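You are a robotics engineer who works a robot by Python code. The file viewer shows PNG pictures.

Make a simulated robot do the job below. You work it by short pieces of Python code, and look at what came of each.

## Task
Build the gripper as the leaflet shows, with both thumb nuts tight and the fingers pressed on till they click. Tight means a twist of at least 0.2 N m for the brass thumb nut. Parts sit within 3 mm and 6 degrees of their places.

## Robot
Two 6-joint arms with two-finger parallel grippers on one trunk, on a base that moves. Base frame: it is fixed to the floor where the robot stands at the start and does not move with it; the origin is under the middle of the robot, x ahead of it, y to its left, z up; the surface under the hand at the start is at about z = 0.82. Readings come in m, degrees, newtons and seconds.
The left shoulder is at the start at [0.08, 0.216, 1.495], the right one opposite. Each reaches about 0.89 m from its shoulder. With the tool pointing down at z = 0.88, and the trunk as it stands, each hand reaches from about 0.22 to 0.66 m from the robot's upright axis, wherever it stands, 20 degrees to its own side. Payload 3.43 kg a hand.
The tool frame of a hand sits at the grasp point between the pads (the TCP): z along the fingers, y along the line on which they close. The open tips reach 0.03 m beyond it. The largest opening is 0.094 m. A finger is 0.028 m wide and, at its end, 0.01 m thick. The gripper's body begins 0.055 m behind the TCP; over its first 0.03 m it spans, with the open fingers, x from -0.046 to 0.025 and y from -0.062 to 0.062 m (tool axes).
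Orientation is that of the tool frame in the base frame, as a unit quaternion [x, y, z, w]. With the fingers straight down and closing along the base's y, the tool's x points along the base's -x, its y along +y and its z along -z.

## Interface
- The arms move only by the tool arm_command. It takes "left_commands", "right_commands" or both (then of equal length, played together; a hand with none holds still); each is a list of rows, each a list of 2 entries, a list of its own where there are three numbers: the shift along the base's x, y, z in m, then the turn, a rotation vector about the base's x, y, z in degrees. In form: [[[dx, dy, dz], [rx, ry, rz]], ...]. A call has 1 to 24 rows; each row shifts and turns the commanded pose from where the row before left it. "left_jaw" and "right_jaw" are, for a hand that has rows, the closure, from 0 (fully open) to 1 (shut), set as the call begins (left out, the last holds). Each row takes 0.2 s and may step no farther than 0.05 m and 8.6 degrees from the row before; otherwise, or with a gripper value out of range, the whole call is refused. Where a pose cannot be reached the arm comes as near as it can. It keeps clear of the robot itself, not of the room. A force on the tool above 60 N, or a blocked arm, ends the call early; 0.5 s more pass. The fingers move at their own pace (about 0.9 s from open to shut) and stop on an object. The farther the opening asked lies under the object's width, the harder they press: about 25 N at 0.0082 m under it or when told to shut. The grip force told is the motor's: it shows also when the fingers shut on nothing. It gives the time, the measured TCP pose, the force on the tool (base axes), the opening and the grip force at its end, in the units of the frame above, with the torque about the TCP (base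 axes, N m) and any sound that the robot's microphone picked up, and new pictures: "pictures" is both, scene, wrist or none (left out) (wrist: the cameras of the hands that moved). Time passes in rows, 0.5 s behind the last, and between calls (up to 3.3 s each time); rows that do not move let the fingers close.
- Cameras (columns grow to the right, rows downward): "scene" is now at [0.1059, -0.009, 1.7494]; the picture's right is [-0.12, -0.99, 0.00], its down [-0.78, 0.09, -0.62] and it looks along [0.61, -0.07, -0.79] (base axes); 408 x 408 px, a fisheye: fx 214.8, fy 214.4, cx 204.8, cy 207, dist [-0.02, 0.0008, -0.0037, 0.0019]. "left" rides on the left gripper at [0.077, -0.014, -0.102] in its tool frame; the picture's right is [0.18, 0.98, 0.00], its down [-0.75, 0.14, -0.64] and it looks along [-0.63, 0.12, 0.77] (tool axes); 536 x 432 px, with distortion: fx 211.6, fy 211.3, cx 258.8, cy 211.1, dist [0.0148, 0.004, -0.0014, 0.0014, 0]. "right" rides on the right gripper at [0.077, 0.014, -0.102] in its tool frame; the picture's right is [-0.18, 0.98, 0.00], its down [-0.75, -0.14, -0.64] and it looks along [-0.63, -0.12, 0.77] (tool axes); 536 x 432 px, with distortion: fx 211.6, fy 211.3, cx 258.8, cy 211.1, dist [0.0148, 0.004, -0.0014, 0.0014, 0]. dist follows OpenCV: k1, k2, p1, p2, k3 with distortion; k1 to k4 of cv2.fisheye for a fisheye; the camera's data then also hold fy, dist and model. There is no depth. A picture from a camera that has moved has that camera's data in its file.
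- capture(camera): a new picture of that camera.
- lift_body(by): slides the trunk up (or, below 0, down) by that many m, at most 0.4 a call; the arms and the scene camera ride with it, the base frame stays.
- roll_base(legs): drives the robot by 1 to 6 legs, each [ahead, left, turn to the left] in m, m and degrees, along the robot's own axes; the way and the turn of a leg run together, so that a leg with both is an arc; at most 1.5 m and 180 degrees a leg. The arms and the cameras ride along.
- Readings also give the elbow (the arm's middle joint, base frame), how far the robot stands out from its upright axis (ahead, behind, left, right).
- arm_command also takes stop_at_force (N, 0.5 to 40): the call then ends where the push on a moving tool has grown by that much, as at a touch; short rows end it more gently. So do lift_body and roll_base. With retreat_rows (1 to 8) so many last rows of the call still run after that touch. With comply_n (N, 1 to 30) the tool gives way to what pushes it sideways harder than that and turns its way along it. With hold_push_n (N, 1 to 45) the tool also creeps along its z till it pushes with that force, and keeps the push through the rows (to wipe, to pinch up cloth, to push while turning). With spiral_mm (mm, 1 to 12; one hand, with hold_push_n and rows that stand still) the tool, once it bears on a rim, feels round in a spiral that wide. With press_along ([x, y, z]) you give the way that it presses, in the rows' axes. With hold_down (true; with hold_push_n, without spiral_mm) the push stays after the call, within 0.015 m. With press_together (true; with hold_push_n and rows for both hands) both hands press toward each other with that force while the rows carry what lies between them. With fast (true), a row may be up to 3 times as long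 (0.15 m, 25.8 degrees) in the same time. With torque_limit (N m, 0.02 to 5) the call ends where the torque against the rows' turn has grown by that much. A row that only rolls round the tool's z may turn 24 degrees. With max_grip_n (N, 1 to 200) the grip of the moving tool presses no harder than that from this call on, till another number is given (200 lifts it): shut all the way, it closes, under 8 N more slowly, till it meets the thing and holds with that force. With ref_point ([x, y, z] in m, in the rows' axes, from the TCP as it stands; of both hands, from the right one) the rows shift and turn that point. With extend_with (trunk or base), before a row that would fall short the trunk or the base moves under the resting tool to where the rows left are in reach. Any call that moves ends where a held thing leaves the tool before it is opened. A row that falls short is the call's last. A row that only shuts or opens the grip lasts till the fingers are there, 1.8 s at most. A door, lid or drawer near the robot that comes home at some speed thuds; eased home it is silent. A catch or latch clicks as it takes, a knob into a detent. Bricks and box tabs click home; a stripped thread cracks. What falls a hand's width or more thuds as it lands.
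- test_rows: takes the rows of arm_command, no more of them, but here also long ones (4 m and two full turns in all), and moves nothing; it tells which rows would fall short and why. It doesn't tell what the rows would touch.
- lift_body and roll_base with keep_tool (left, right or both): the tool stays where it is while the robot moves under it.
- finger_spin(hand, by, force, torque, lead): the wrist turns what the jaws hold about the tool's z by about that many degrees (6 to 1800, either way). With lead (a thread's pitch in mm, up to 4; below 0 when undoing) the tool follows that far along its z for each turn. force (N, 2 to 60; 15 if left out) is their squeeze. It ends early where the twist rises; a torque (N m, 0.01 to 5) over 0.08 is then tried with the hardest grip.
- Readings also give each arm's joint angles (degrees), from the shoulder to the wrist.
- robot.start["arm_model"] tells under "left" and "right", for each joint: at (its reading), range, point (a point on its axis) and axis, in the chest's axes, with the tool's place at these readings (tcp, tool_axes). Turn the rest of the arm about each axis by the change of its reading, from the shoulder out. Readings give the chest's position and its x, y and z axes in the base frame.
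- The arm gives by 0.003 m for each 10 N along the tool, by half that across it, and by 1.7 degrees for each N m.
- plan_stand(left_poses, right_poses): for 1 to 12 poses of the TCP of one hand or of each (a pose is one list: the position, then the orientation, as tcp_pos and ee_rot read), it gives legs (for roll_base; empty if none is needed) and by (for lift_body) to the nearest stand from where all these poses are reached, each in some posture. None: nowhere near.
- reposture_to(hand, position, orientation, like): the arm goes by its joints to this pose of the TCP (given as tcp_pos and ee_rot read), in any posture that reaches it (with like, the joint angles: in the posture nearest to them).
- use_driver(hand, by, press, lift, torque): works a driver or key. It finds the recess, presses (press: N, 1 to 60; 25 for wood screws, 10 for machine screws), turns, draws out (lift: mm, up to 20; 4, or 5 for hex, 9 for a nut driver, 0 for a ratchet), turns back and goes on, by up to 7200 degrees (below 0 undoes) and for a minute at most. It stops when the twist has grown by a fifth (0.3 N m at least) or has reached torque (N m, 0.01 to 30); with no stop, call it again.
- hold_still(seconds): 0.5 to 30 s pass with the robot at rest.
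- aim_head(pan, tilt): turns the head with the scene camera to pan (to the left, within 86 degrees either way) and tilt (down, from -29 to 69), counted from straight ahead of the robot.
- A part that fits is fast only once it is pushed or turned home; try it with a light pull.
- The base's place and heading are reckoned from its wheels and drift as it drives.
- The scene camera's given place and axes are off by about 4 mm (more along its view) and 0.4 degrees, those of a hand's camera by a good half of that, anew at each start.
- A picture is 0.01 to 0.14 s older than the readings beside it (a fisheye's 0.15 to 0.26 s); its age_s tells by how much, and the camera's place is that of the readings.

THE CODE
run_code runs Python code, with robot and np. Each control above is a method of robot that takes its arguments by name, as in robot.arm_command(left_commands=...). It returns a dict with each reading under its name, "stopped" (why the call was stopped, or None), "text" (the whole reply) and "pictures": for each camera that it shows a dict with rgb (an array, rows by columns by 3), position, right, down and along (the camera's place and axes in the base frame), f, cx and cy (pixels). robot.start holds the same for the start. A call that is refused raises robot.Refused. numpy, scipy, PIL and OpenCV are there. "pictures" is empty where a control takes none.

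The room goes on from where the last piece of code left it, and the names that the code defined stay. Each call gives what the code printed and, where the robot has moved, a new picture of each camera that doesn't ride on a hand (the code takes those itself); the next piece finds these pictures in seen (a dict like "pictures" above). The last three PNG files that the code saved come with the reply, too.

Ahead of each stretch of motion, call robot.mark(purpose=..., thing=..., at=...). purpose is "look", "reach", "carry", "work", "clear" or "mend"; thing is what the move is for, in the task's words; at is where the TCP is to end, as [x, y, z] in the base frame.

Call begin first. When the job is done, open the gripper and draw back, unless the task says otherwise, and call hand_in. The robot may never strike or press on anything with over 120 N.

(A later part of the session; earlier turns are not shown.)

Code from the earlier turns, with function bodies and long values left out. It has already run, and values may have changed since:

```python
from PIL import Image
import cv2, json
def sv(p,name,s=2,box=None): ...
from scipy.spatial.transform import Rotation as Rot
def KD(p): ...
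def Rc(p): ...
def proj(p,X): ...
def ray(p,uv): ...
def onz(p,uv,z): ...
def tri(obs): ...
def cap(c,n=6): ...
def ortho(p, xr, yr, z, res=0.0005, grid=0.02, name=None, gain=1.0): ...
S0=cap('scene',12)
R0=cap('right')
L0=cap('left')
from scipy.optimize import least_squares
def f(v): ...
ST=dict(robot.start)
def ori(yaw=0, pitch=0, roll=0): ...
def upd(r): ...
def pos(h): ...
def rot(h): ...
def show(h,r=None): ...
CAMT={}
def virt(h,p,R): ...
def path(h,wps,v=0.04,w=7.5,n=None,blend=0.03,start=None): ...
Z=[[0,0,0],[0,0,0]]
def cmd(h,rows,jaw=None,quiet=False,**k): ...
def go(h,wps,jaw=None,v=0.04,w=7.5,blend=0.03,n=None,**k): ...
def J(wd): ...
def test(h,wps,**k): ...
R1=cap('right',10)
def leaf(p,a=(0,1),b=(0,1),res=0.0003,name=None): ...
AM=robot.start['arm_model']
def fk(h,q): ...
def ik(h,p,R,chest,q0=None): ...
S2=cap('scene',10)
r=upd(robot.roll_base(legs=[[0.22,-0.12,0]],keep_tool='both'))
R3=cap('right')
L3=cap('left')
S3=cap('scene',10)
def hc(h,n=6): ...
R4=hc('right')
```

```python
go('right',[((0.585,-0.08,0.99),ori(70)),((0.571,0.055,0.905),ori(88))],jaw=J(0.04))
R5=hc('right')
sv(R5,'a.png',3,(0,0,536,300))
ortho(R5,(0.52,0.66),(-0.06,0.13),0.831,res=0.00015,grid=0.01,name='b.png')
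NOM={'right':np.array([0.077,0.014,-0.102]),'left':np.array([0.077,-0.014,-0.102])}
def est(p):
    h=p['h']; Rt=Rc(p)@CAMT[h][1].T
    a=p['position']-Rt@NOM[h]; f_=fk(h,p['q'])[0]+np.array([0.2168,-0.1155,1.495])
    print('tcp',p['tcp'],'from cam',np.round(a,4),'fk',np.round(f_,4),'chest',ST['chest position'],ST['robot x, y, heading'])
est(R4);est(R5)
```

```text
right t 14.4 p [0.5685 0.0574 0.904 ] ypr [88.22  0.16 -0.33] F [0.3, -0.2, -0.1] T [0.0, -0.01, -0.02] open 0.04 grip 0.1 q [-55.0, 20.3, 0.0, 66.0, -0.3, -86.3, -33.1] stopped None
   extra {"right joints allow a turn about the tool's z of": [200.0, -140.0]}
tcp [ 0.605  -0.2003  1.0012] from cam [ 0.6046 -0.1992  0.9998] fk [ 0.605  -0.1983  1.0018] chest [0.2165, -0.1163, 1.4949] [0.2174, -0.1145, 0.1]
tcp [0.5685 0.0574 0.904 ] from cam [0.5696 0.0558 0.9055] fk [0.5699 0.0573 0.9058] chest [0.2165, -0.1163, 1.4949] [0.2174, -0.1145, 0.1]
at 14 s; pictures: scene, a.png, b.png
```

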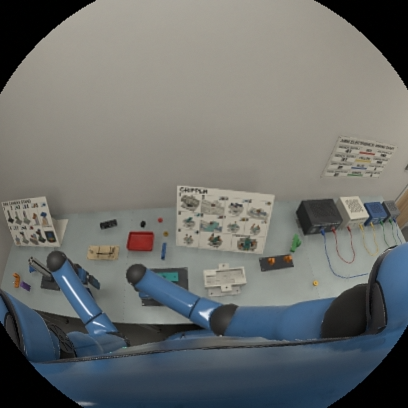

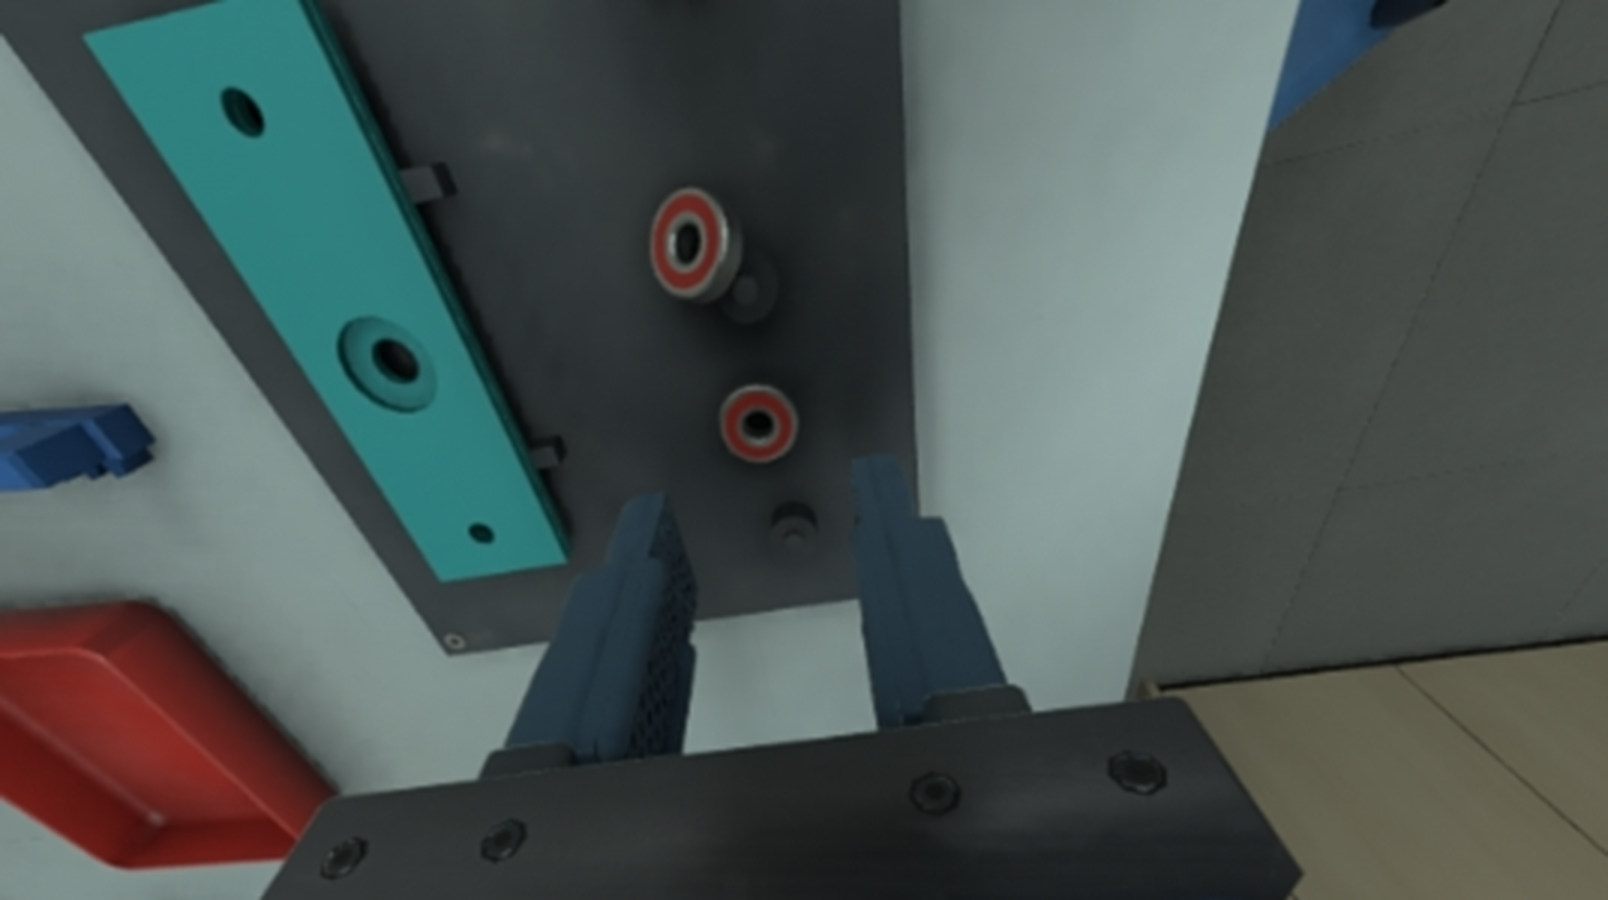

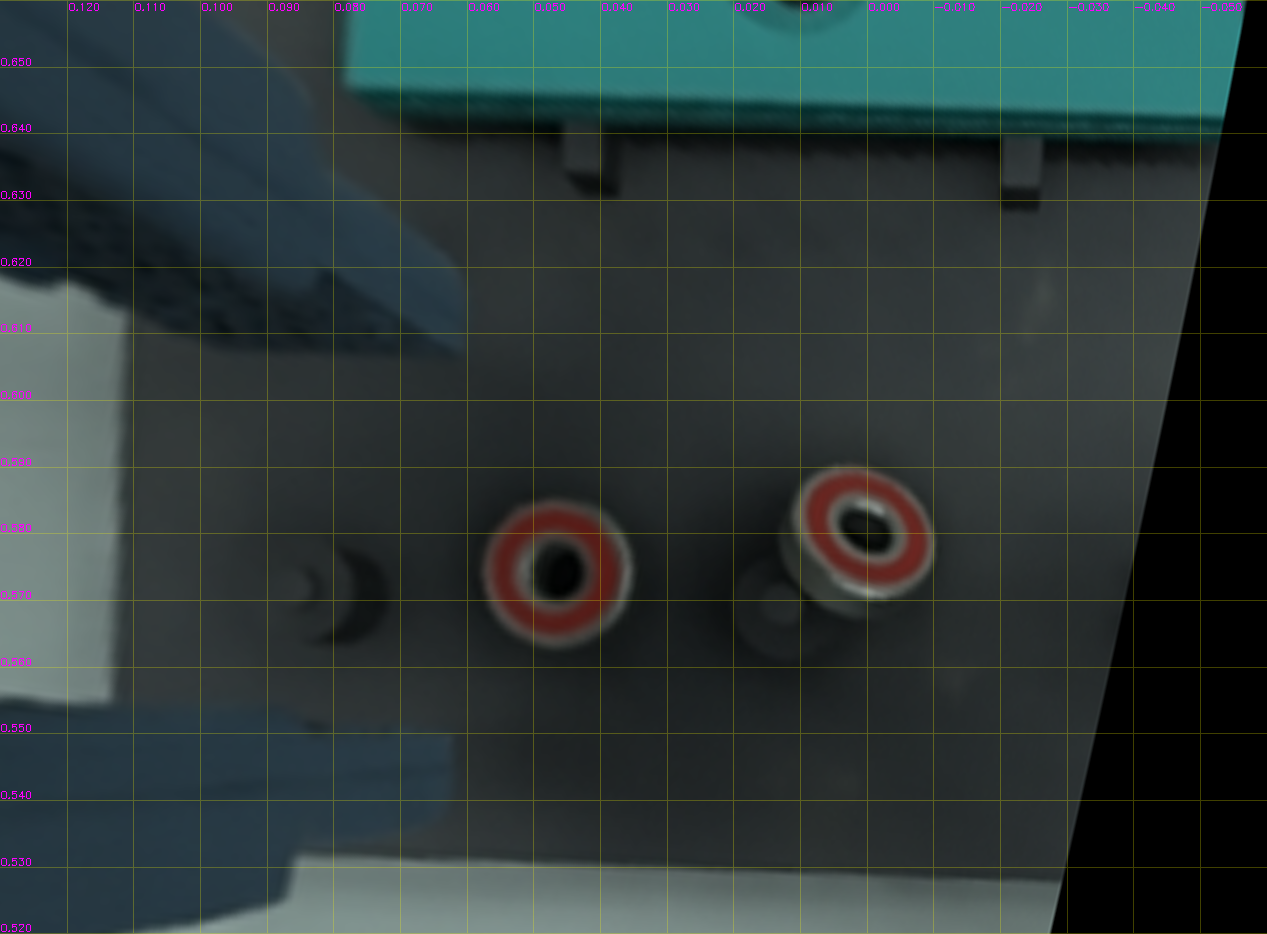

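```python
def zoom(p,box,s=10,pts=None,name=None,gain=1.0,curves=None,gamma=1.0,step=10):
    rgb=p['rgb'] if isinstance(p,dict) else p
    x0,y0,x1,y1=[int(b) for b in box]
    M=np.array([[1/s,0,x0],[0,1/s,y0]],float)  # out pixel (0,0) = source pixel centre (x0,y0)
    im=cv2.warpAffine(rgb,M,(int((x1-x0)*s),int((y1-y0)*s)),flags=cv2.INTER_CUBIC|cv2.WARP_INVERSE_MAP)
    im=np.clip((im/255.)**gamma*255*gain,0,255).astype(np.uint8)
    for x in range(-(-x0//step)*step,x1,step):
        cv2.line(im,(int((x-x0)*s),0),(int((x-x0)*s),8),(255,0,255),1); cv2.putText(im,str(x),(int((x-x0)*s)+2,18),0,.4,(255,0,255),1)
    for y in range(-(-y0//step)*step,y1,step):
        cv2.line(im,(0,int((y-y0)*s)),(8,int((y-y0)*s)),(255,0,255),1); cv2.putText(im,str(y),(10,int((y-y0)*s)+4),0,.4,(255,0,255),1)
    if pts is not None:
        for u,v in pts:
            if abs(u)<2000 and abs(v)<2000: cv2.circle(im,(int(round((u-x0)*s)),int(round((v-y0)*s))),2,(255,40,40),-1)
    if curves is not None:
        for c in curves:
            c=np.array(c)
            if np.abs(c).max()<3000: cv2.polylines(im,[np.round((c-[x0,y0])*s*16).astype(np.int32)],False,(255,255,0),1,cv2.LINE_AA,4)
    if name: Image.fromarray(im).save(name)
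    return im
def toolcam(h,d=np.zeros(6)):
    c=dict(L0 if h=='left' else R0); c['position']=NOM[h]+d[:3]; M=Rot.from_rotvec(d[3:]).as_matrix()@CAMT[h][1]
    c['right'],c['down'],c['along']=M[:,0],M[:,1],M[:,2]; return c
def fing(o): return [np.array([[.014,s_*o/2,-.02],[.014,s_*o/2,.03],[.014,s_*(o/2+.01),.03],[.014,s_*o/2,.03],[-.014,s_*o/2,.03],[-.014,s_*o/2,-.02]]) for s_ in (1,-1)]
zoom(R1,(140,130,380,230),6,curves=[proj(toolcam('right'),c) for c in fing(.0938)],name='a.png',gamma=.7)
zoom(L0,(140,130,380,230),6,curves=[proj(toolcam('left'),c) for c in fing(.0938)],name='b.png',gamma=.7)
zoom(R5,(180,110,330,230),9,curves=[proj(toolcam('right'),c) for c in fing(.04)],name='c.png',gamma=.6,gain=1.3)
print(tri([(R5,(758.5/3-.33,423/3-.33)),(R4,(1212/3-.33,577/3-.33))]))
print(tri([(R5,(454/3-.33,641/3-.33)),(L3,(204/2-.25,351/2-.25))]))
print(tri([(R5,(243/3-.33,112/3-.33)),(R4,(977/3-.33,621/3-.33))]))
```

```text
(array([0.57182243, 0.04517513, 0.83282535]), [array([ 2.13, -0.6 ]), array([-1.04,  0.91])])
(array([0.70223158, 0.10309139, 0.82819392]), [array([ 1.5 , -0.72]), array([-0.22,  1.12])])
(array([ 0.65453738, -0.04027603,  0.84426213]), [array([ 3.41, -1.75]), array([-0.49,  1.31])])
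at 14 s; pictures: a.png, b.png, c.png
```

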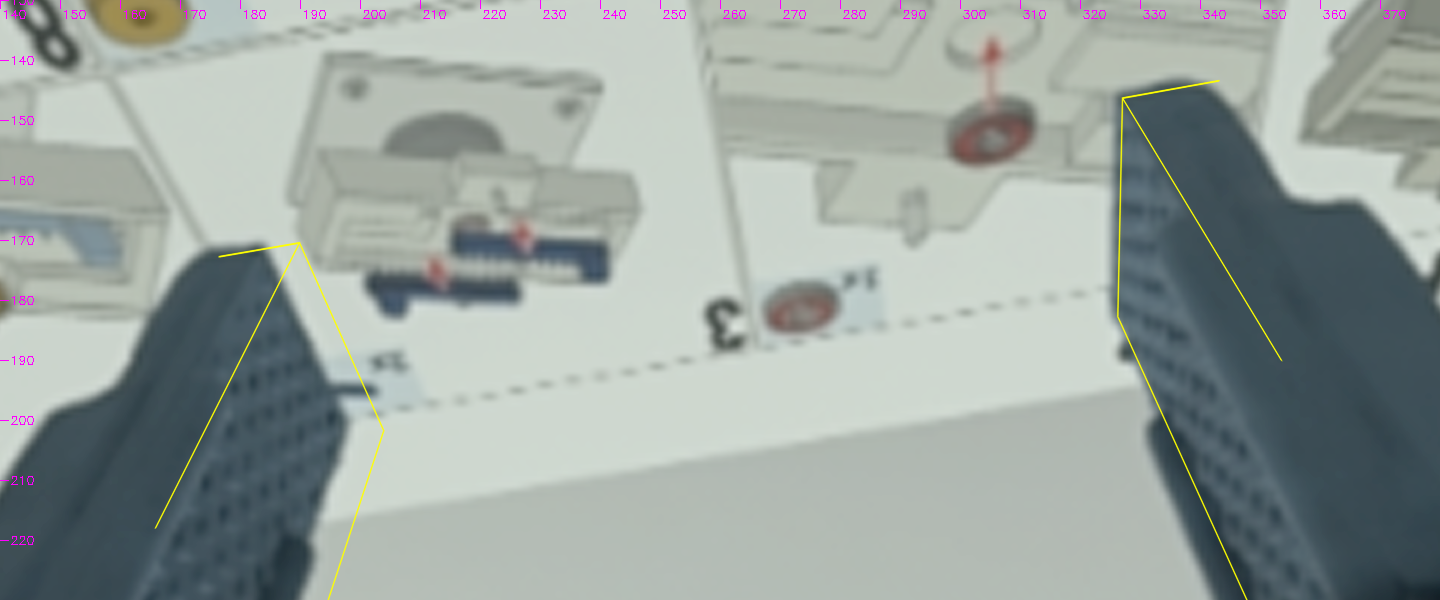

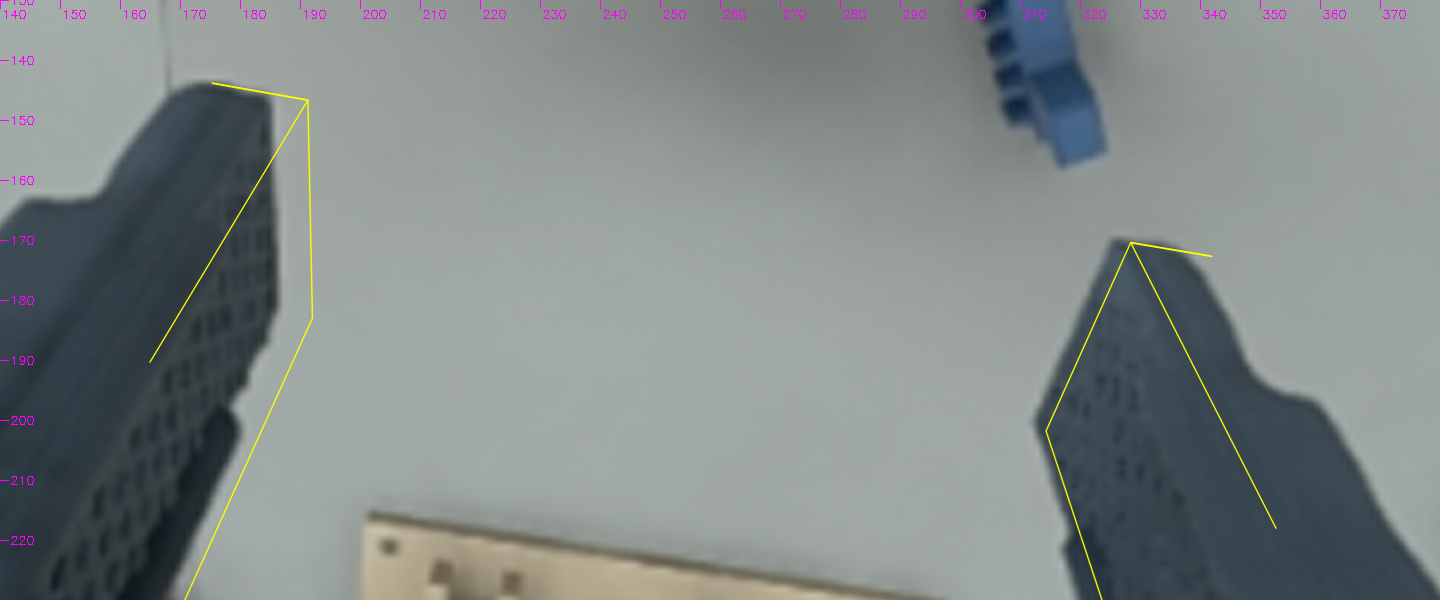

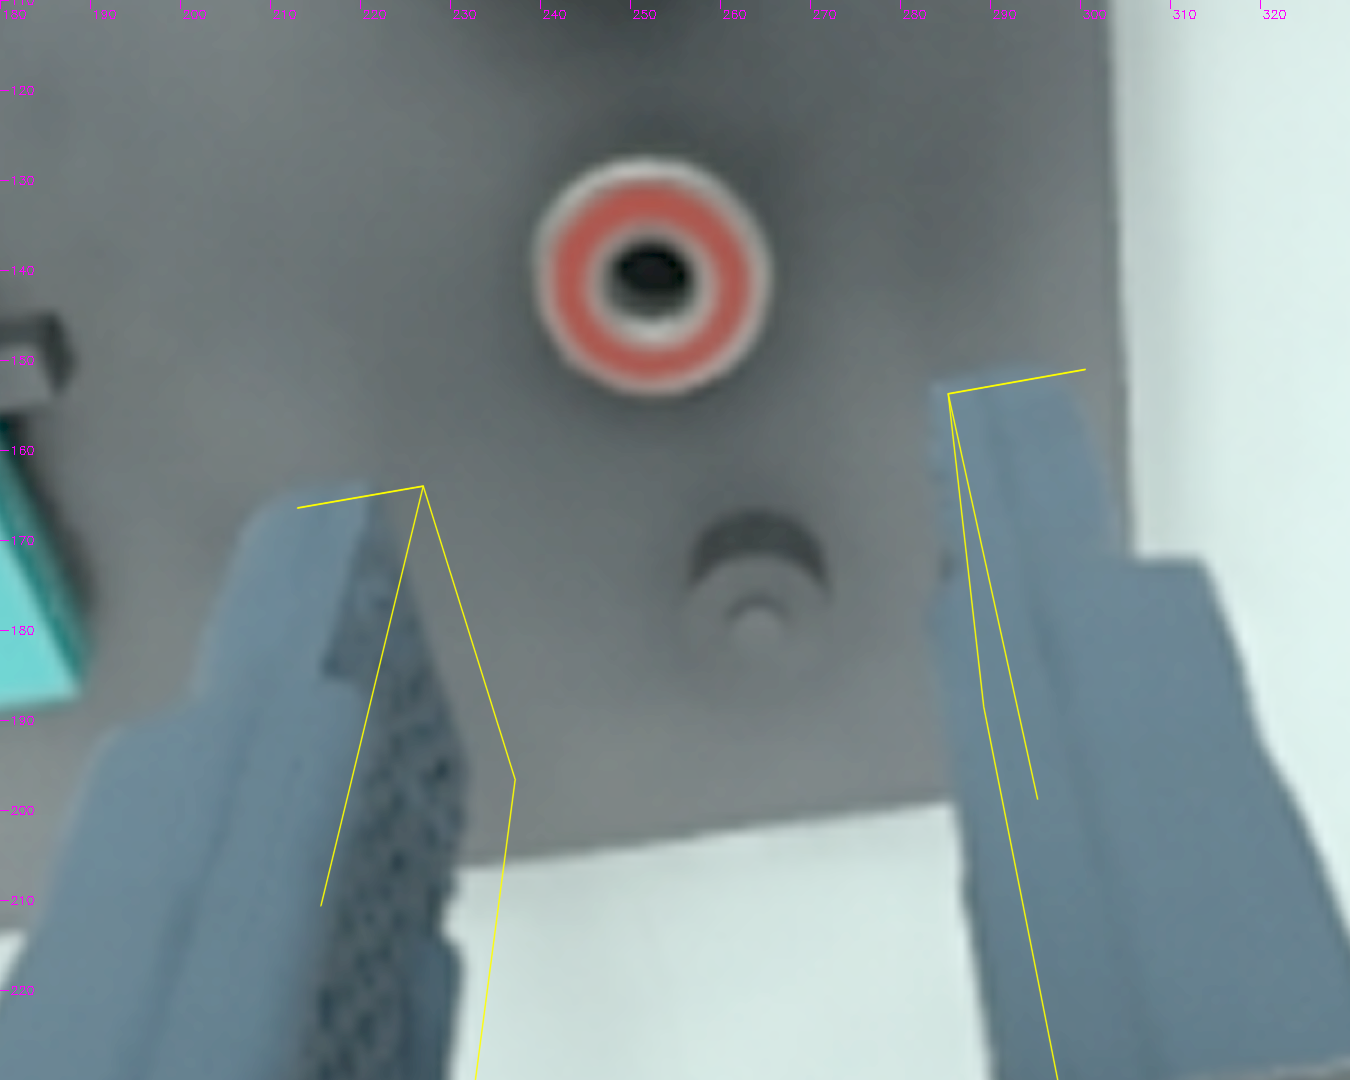

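```python
FO={'right':[(.0938,1,1,(326.0,145.3)),(.0938,-1,1,(325.3,181.8)),(.0938,1,-1,(183.7,170.3)),(.0938,-1,-1,(197.8,201)),(.04,1,1,(283.3,152.6)),(.04,1,-1,(221.8,163.2)),(.04,-1,-1,(232,196))],
    'left':[(.0938,1,-1,(185,146.0)),(.0938,-1,-1,(186.3,181.8)),(.0938,1,1,(325.3,169.6)),(.0938,-1,1,(312.3,200.5))]}
def fres(h,d,gap):
    c=toolcam(h,d)
    return np.concatenate([(proj(c,[[.014*sx,sy*(o+gap)/2,.03]])[0]-uv)/0.5 for o,sx,sy,uv in FO[h]]+[d[:3]/.002,d[3:]/np.radians(.2)])
s_=least_squares(lambda v:np.r_[fres('right',v[:6],v[12]),fres('left',v[6:12],v[12])],np.zeros(13),x_scale=1e-3)
HE={'right':s_.x[:6],'left':s_.x[6:12]}; GAP=s_.x[12]
print(np.round(s_.x*1000,2),np.round(s_.fun,1))
def toolpose(p):
    h=p['h']; Rt=Rc(p)@CAMT[h][1].T
    R=Rot.concatenate([Rot.from_matrix(Rt),Rot.from_quat(p['quat'])]).mean()
    t=((p['position']-Rt@NOM[h])+p['tcp'])/2
    return t,R
def mk(p,t=None,R=None,he=None):
    if t is None: t,R=toolpose(p)
    tc=toolcam(p['h'],HE[p['h']] if he is None else he); c=dict(p); Rm=R.as_matrix()
    c['position']=t+Rm@tc['position']; M=Rm@Rc(tc); c['right'],c['down'],c['along']=M[:,0],M[:,1],M[:,2]; c['t']=t; c['R']=R
    return c
c4,c5=mk(R4),mk(R5)
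print(tri([(c5,(252.6,141.3)),(c4,(1212/3-.33,577/3-.33))]))
print(tri([(c5,(243/3-.33,112/3-.33)),(c4,(977/3-.33,621/3-.33))]))
for z in (.829,.831,.833): print(z,onz(c5,(252.6,141.3),z),np.linalg.norm(onz(c5,(239.2,141.3),z)-onz(c5,(265.8,141.3),z)))
for p in (R4,R5): print(np.degrees((Rot.from_matrix(Rc(p)@CAMT['right'][1].T)*Rot.from_quat(p['quat']).inv()).as_rotvec()),np.degrees((Rot.from_matrix(fk('right',p['q'])[1])*Rot.from_quat(p['quat']).inv()).as_rotvec()))
zoom(R4,(270,95,460,240),7,name='a.png',gamma=.7)
```

```text
[-1.26  2.07  0.72 -0.41 -0.8  -2.37  0.55  2.67 -1.13 -2.42 -0.27  1.61
  2.69] [-0.4 -0.5 -0.5  0.2  0.2 -1.   1.4  0.8  0.9 -0.2 -1.4  0.4 -0.1  0.6
 -0.6  1.   0.4 -0.1 -0.2 -0.7 -0.  -0.8  0.4  0.2  0.5  0.  -0.8  0.8
  0.3  1.3 -0.6 -0.7 -0.1  0.5]
(array([0.57000566, 0.04765788, 0.83234484]), [array([ 0.87, -0.24]), array([-0.42,  0.37])])
(array([ 0.65320672, -0.03771746,  0.84292918]), [array([ 1.46, -0.74]), array([-0.21,  0.56])])
0.829 [0.57116498 0.0489785  0.829     ] 0.02269838068262963
0.831 [0.57092636 0.04821683 0.831     ] 0.022441939391225692
0.833 [0.57068774 0.04745516 0.833     ] 0.02218549809982175
[0.05601117 0.02829757 0.07385093] [ 3.60346265e-06 -1.71893397e-02 -2.80809864e-02]
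[ 0.1344607  -0.07610314  0.07379613] [-0.00408282  0.0588181  -0.10375579]
at 14 s; pictures: a.png
```

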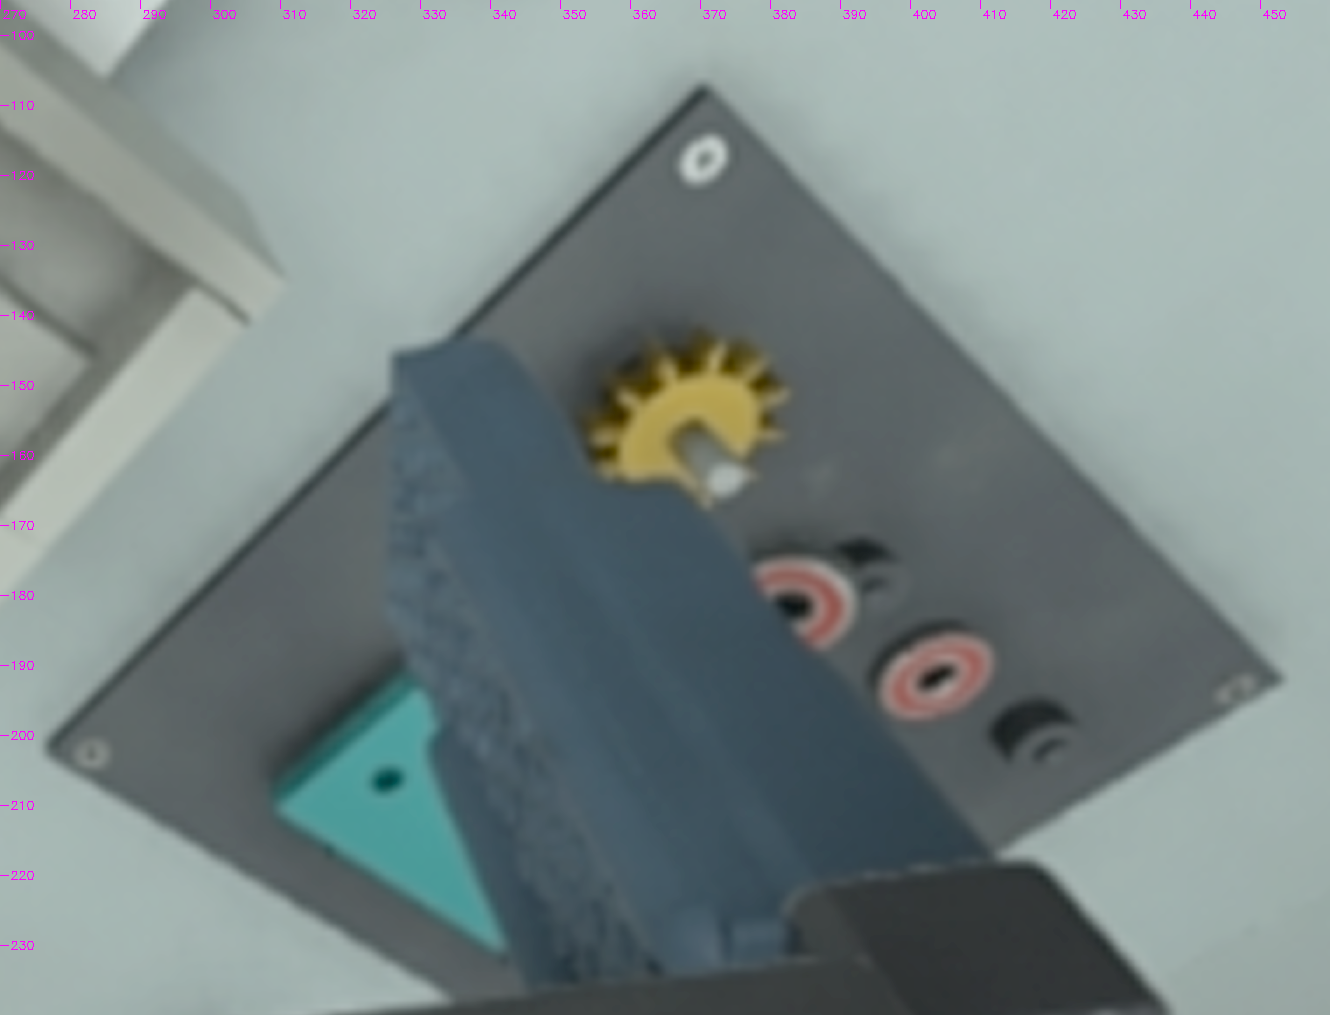

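```python
LOG=[]; FKO={'left':np.zeros(3),'right':np.zeros(3)}
def fkw(h):
    p,R,_=fk(h,ST[h+'_joint angles']); A=np.array(ST['chest axes']).T
    return A@p+np.array(ST['chest position']),Rot.from_matrix(A@R)
def hc(h,n=6):
    p=cap(h,n); p['tcp']=np.array(ST[h+'_tcp_pos'],float); p['quat']=np.array(ST[h+'_ee_rot']); p['h']=h; p['open']=ST[h+'_opening']; p['q']=ST[h+'_joint angles']; p['fk']=fkw(h)
    Rt=Rc(p)@CAMT[h][1].T; p['fromcam']=p['position']-Rt@NOM[h]
    LOG.append((h,p['tcp'],p['fromcam'],p['fk'][0]))
    print('  tcp',p['tcp'],'cam',np.round(p['fromcam'],4),'fk',np.round(p['fk'][0],4))
    return p
E={'right':(np.array([0.5693,0.0567,0.905]),toolpose(R5)[1])}
def pos(h): return E[h][0].copy() if h in E else (np.array(ST[h+'_tcp_pos'],float)+fkw(h)[0]+FKO[h])/2
def rot(h): return Rot.concatenate([Rot.from_quat(ST[h+'_ee_rot']),fkw(h)[1]]).mean()
def upd(r):
    ST.update(r); E.clear(); return r
robot.mark(purpose='reach',thing='bearing',at=[0.5708,0.048,0.858])
go('right',[((0.5708,0.048,0.885),ori(88)),((0.5708,0.048,0.8605),None)],v=0.02,blend=0.01)
R6=hc('right'); c6=mk(R6)
zoom(R6,(180,90,330,230),8,curves=[proj(toolcam('right',HE['right']),c) for c in fing(.04+GAP)],name='a.png',gamma=.6,gain=1.3)
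```

```text
right t 15.6 p [0.57237718 0.04767253 0.860628  ] ypr [8.817e+01 3.000e-02 2.100e-01] F [-0.2, 0.5, 1.5] T [-0.02, -0.02, -0.01] open 0.04 grip 0.2 q [-53.9, 21.8, 0.0, 55.4, 0.2, -77.4, -34.2] stopped None
   extra {"right joints allow a turn about the tool's z of": [200.0, -130.0]}
  tcp [0.5725 0.0469 0.8603] cam [0.5723 0.0476 0.8607] fk [0.5723 0.0484 0.861 ]
at 16 s; pictures: scene, a.png
```

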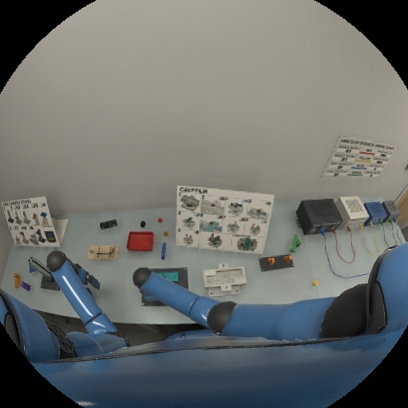

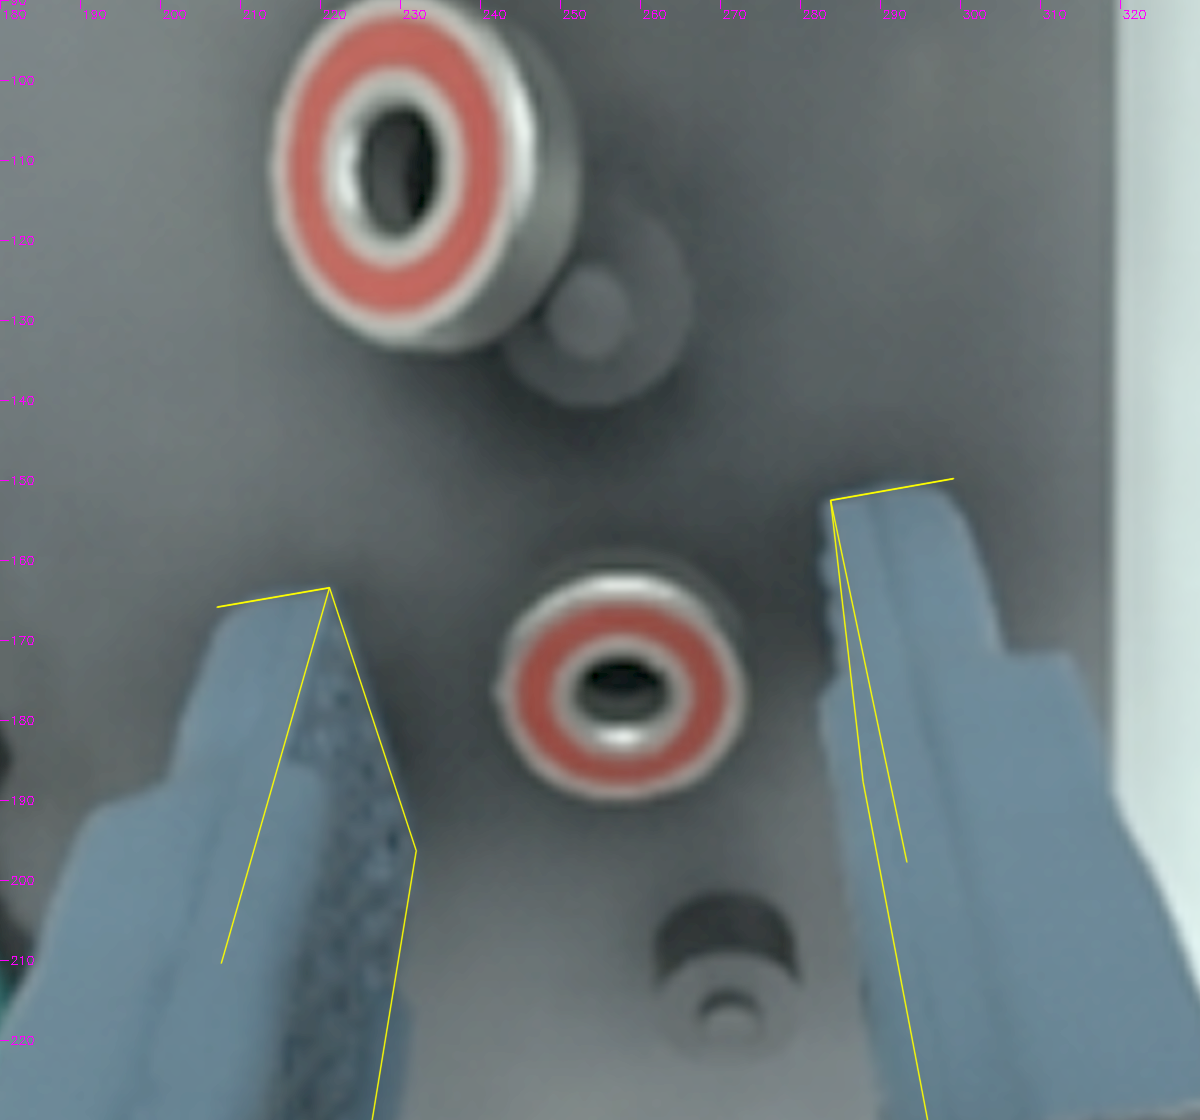

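```python
from scipy.ndimage import map_coordinates, gaussian_filter
def chan(p,kind):
    a=p['rgb'].astype(float)
    if kind=='red': return (a[...,0]-a[...,1])[...,None]
    if kind=='blue': return (a[...,2]-a[...,0])[...,None]
    if kind=='teal': return (a[...,1]-a[...,0])[...,None]
    if kind=='yellow': return (a[...,0]-a[...,2])[...,None]
    return a
def edges(img,uv,nrm,rng,pol=0):
    ts=np.arange(-rng-.5,rng+.51,.25)
    Q=uv[:,None,:]+ts[None,:,None]*nrm[:,None,:]
    pr=np.stack([map_coordinates(img[...,k],[Q[...,1],Q[...,0]],order=3,mode='nearest',prefilter=False) for k in range(img.shape[2])],-1)
    g=pr[:,4:]-pr[:,:-4]; tt=ts[2:-2]
    g=np.sqrt((g**2).mean(-1)) if pol==0 else pol*g.mean(-1)
    gw=g*np.exp(-.5*(tt/(rng*1.0))**2)
    loc=np.zeros_like(g,bool); loc[:,1:-1]=(g[:,1:-1]>=g[:,:-2])&(g[:,1:-1]>=g[:,2:])
    i=np.argmax(np.where(loc,gw,-1e9),1); n=np.arange(len(uv)); ok=loc[n,i]; i=np.clip(i,1,len(tt)-2)
    a,b,c=g[n,i-1],g[n,i],g[n,i+1]; den=a-2*b+c
    off=tt[i]+.25*np.clip(.5*(a-c)/np.where(np.abs(den)>1e-9,den,-1),-1,1)
    ok&=(uv[:,0]>3)&(uv[:,1]>3)&(uv[:,0]<img.shape[1]-4)&(uv[:,1]<img.shape[0]-4)
    return off,np.where(ok,b,0)
def circ(c,r,n=32,R=None,a0=0,a1=360):
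    a=np.radians(np.linspace(a0,a1,n,endpoint=False)); P_=np.c_[np.cos(a),np.sin(a),0*a]; T_=np.c_[-np.sin(a),np.cos(a),0*a]
    if R is not None: P_=R.apply(P_); T_=R.apply(T_)
    return np.c_[np.array(c)+r*P_,T_]
def seg(a,b,n=8,m=.1):
    a=np.array(a,float);b=np.array(b,float); t=np.linspace(m,1-m,n)[:,None]
    return np.c_[a+(b-a)*t,np.tile((b-a)/np.linalg.norm(b-a),(n,1))]
def efit(fn,x0,sig,rngs=(3,2,1.5,1.5),thr=2.5,verbose=True,px=0.4):
    """fn(x)-> list of (cam, kind, Nx6 points+tangents, mask or None)"""
    x0=np.array(x0,float); sig=np.array(sig,float); u=np.zeros(len(x0))
    for rng in rngs:
        D=[]
        for c,kind,Pn,m in fn(x0+u*sig):
            uv=proj(c,Pn[:,:3]); t=proj(c,Pn[:,:3]+1e-4*Pn[:,3:])-uv; t/=np.linalg.norm(t,axis=1,keepdims=True)+1e-12; nr=np.c_[t[:,1],-t[:,0]]
            off,st=edges(chan(c,kind),uv,nr,rng); ok=st>thr
            if m is not None: ok&=(m(c,Pn[:,:3],uv) if callable(m) else m)
            D.append((ok,uv+off[:,None]*nr,nr,np.clip(st/8,0,1)))
        def res(u,raw=False):
            o=[((proj(c,Pn[ok,:3])-q[ok])*nr[ok]).sum(1)*(1 if raw else w[ok]/px) if ok.any() else np.zeros(0) for (c,kind,Pn,m),(ok,q,nr,w) in zip(fn(x0+u*sig),D)]
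            if raw: return o
            o=np.concatenate(o); return np.r_[np.sign(o)*np.sqrt(np.log1p(o**2)),u]
        s_=least_squares(res,u,diff_step=None,max_nfev=15); u=s_.x
    sd=np.sqrt(np.diag(np.linalg.inv(s_.jac.T@s_.jac)))*sig
    if verbose: print('  fit n',[len(o) for o in res(u,True)],'med',[round(float(np.median(np.abs(o))),2) if len(o) else None for o in res(u,True)])
    return x0+u*sig,sd
np.set_printoptions(suppress=True,precision=4,linewidth=160)
def brg(cams):
    def fn(x):
        R=Rot.from_rotvec([x[3],x[4],0]); Pn=np.r_[circ(x[:3],x[5],40,R),circ(x[:3],x[6],24,R)]
        return [(c,'red',Pn,None) for c in cams]
    return fn
xB,sd=efit(brg([c5,c6]),[.5708,.048,.832,0,0,.0095,.006],[.003,.003,.003,1e-6,1e-6,.001,.001]); print(xB,sd)
for c in (c5,c6):
    x,sd=efit(brg([c]),xB,[.003,.003,1e-6,1e-6,1e-6,.001,.001]); print(x,sd)
X,_=tri([(c5,(689/3,243/3)),(c6,(230,111))]); print(X,_)
xA,sd=efit(brg([c5,c6]),[*X,.4,.45,xB[5],xB[6]],[.003,.003,.003,.3,.3,1e-6,1e-6],rngs=(4,3,2,2,1.5)); print(xA,sd,np.degrees(np.hypot(xA[3],xA[4])))
xA6,sd=efit(brg([c6]),xA,[.003,.003,.003,.3,.3,1e-6,1e-6]); print(xA6,sd,np.degrees(np.hypot(xA6[3],xA6[4])))
def bc(x):
    R=Rot.from_rotvec([x[3],x[4],0]); return [circ(x[:3],r,41,R,0,369)[:,:3] for r in (x[5],x[6],.011)]+[circ(x[:3]-R.apply([0,0,.007]),.011,41,R,0,369)[:,:3]]
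zoom(c6,(200,75,300,200),9,curves=[proj(c6,k) for k in bc(xB)+bc(xA6)],name='a.png',gamma=.6,gain=1.3)
```

```text
fit n [64, 64] med [0.08, 0.05]
[ 0.5715  0.0493  0.829   0.     -0.      0.0095  0.0061] [0.0001 0.0002 0.0004 0.     0.     0.     0.0001]
  fit n [64] med [0.04]
[ 0.5715  0.0493  0.829   0.     -0.      0.0095  0.006 ] [0.0001 0.0001 0.     0.     0.     0.0001 0.0001]
  fit n [64] med [0.05]
[ 0.5715  0.0493  0.829   0.     -0.      0.0095  0.0062] [0.0001 0.0001 0.     0.     0.     0.     0.0001]
[0.5776 0.0029 0.8275] [array([-0.39,  0.02]), array([ 0.48, -0.03])]
  fit n [64, 64] med [0.09, 0.17]
[0.5777 0.0018 0.8321 0.4763 0.4245 0.0095 0.0061] [0.0001 0.0001 0.0004 0.0115 0.0098 0.     0.    ] 36.55550450662653
  fit n [64] med [0.1]
[0.5773 0.0011 0.8345 0.4779 0.452  0.0095 0.0061] [0.0001 0.0002 0.0007 0.014  0.0139 0.     0.    ] 37.69148476223635
at 16 s; pictures: a.png
```

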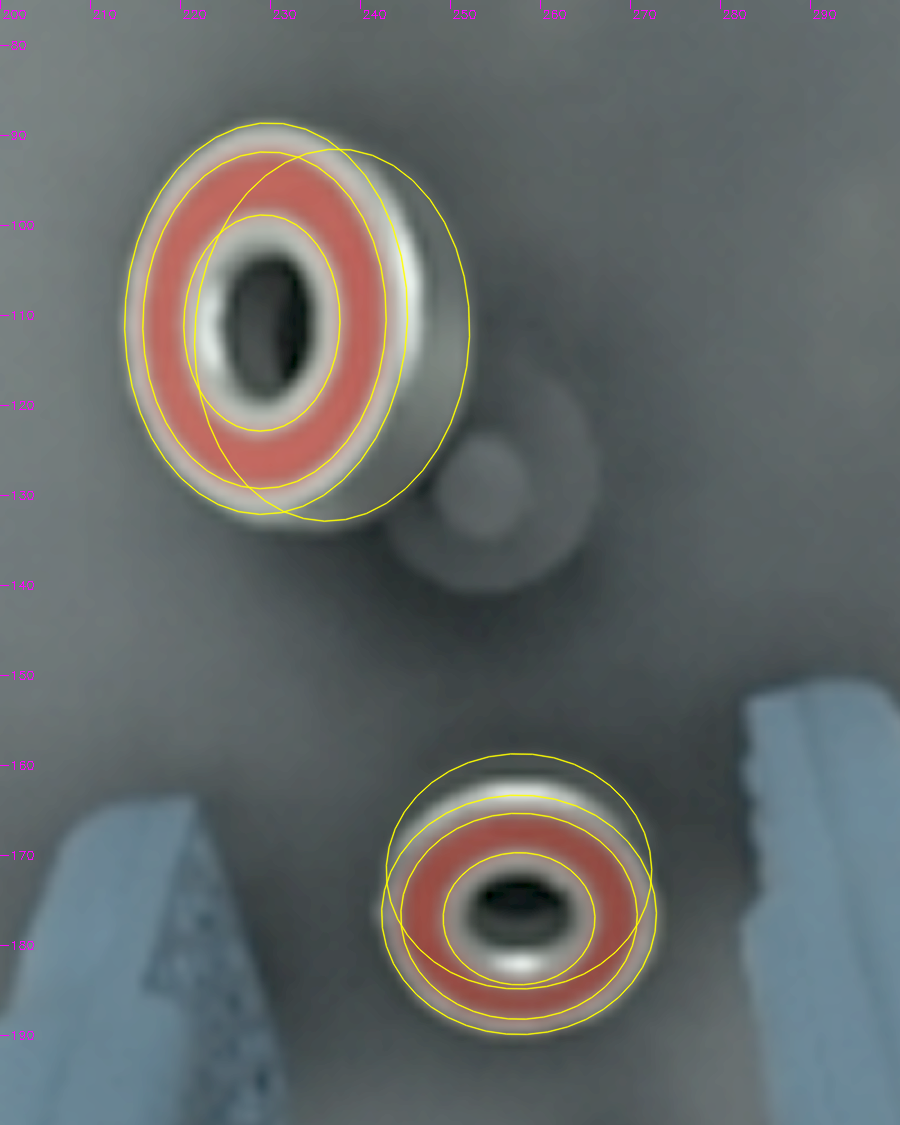

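```python
rows=[[[-0.0003,0.0004,-0.001],[0,0,0]]]*3+[[[0,0,-0.001],[0,0,0]]]*9
r=cmd('right',rows,stop_at_force=3); print(r['text'][:300])
R7=hc('right'); c7=mk(R7)
```

```text
right t 17.4 p [0.5707 0.0492 0.8569] ypr [88.1   0.02  0.22] F [-0.5, -0.6, 0.6] T [0.0, 0.01, 0.01] open 0.0401 grip 0.0 q [-54.2, 22.1, 0.0, 54.1, 0.1, -76.3, -33.9] stopped stopped in row 7 (right hand): the force on the tool changed by as much as was asked; the commanded pose now lies on the row's line, as far along as the tool got
   extra {"right joints allow a turn about the tool's z of": [200.0, -130.0], 'stopped in row 7 (right hand)': "the force on the tool changed by as much as was asked; the commanded pose now lies on the row's line, as far along as the tool got"}
clock: 17.4
left_tcp_pos: [0.5765, 0.3154, 1.0004]
left_ee_rot: [-0.001, 1.0, 0.0, 0.0]
left_force: [0.8, 0.4, -0.6]
left_ft_torque: [0.03, 0.02, 0.03]
left_opening: 0.0939
left_finger_force: 0.0
left_joint angles: [37.6, 0.9, 0.0, 108.7, 0.0, -109.6, -37.6]
left_elbow: [0.3296, 0.1233, 1.1331]
righ
  tcp [0.571  0.0488 0.8571] cam [0.5708 0.05   0.8559] fk [0.5705 0.0497 0.8566]
at 17 s; pictures: scene
```

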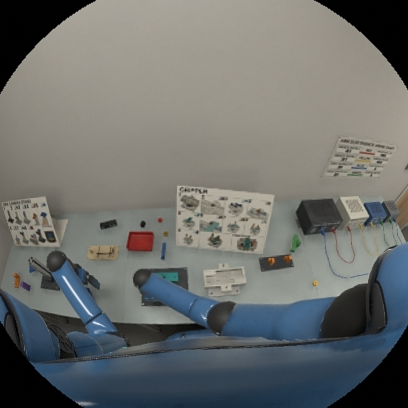

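```python
x,sd=efit(brg([c7]),[.5712,.0475,.833,0,0,.0093,.006],[.003,.003,1e-6,1e-6,1e-6,.001,.001]); print(x,sd, c7['t'])
d=x[:3]-c7['t']; print(d)
cmd('right',[[[0,float(np.clip(d[1],-.002,.002)),0.002],[0,0,0]],Z,Z,Z],jaw=1,max_grip_n=15)
R8=hc('right'); c8=mk(R8)
zoom(c8,(200,75,320,220),7,name='a.png',gamma=.6,gain=1.3)
```

```text
fit n [64] med [0.04]
[0.5715 0.049  0.833  0.     0.     0.0092 0.006 ] [0.0001 0.0001 0.     0.     0.     0.     0.0001] [0.5709 0.0494 0.8565]
[ 0.0006 -0.0004 -0.0235]
right t 18.7 p [0.5717 0.0485 0.8579] ypr [87.74 -0.02  0.19] F [-1.4, -0.3, 0.8] T [0.02, 0.0, 0.02] open 0.0209 grip 14.9 q [-54.1, 22.0, 0.0, 54.6, 0.1, -76.7, -33.6] stopped None
   extra {'left_mean force': [-0.29, -0.08, 0.1], 'right_mean force': [-0.04, 0.07, 0.19], "right joints allow a turn about the tool's z of": [200.0, -130.0]}
  tcp [0.572  0.0477 0.8575] cam [0.5712 0.0482 0.8574] fk [0.5714 0.0493 0.8584]
at 19 s; pictures: scene, a.png
```

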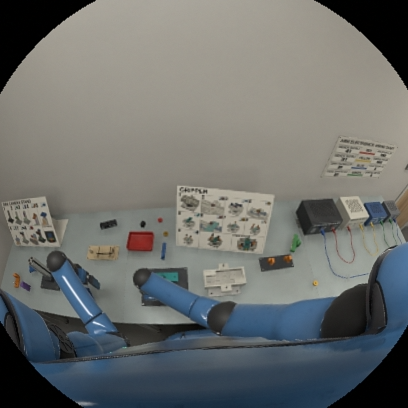

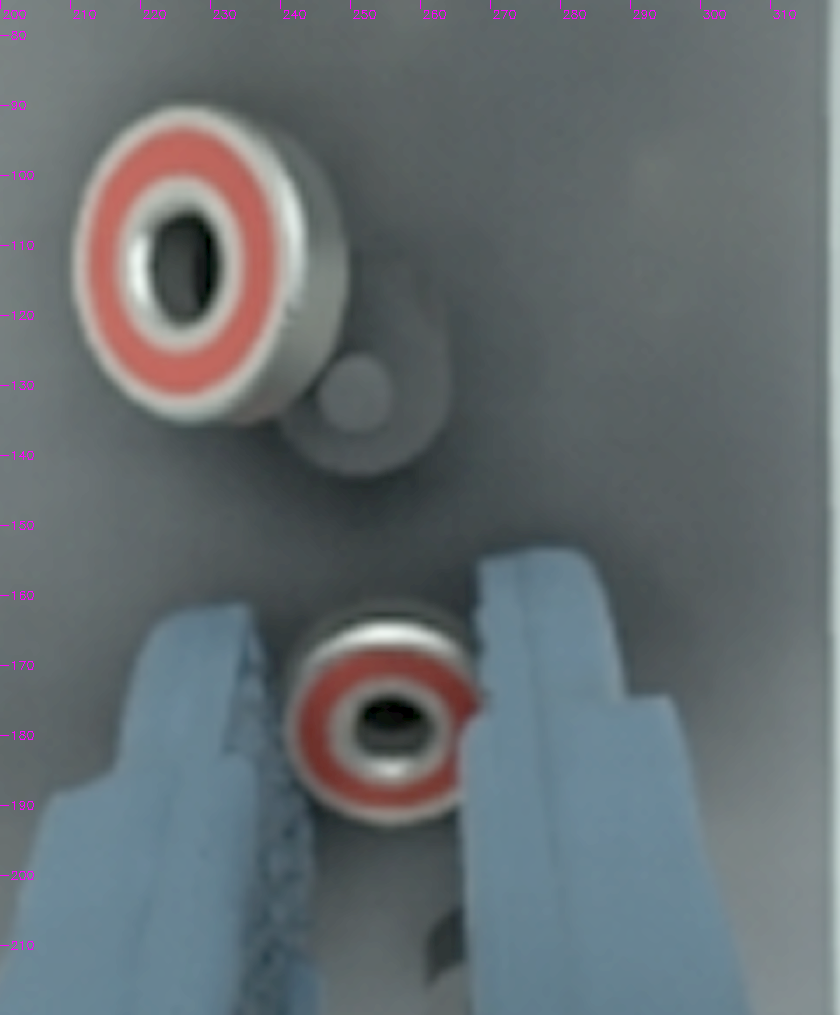

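```python
robot.mark(purpose='carry',thing='bearing',at=[0.607,-0.25,0.915])
p=pos('right')
go('right',[(p+[0,0,0.06],None),((0.59,-0.10,0.985),ori(88.3)),((0.606,-0.25,0.985),None),((0.606,-0.25,0.955),None)])
R9=hc('right'); c9=mk(R9)
zoom(c9,(100,0,420,260),4,name='a.png',step=20)
ortho(c9,(0.52,0.69),(-0.36,-0.14),0.905,res=0.00018,grid=0.01,name='b.png')
```

```text
right t 21.5 p [ 0.6076 -0.2511  0.9553] ypr [88.21 -0.17  0.03] F [-0.2, -0.9, 0.1] T [0.02, 0.04, 0.01] open 0.0209 grip 14.4 q [-14.4, -5.5, 0.0, 107.5, 0.2, -102.0, -73.7] stopped None
   extra {"right joints allow a turn about the tool's z of": [240.0, -90.0]}
  tcp [ 0.6085 -0.2512  0.955 ] cam [ 0.6061 -0.2514  0.9555] fk [ 0.6067 -0.251   0.9557]
at 21 s; pictures: scene, a.png, b.png
```

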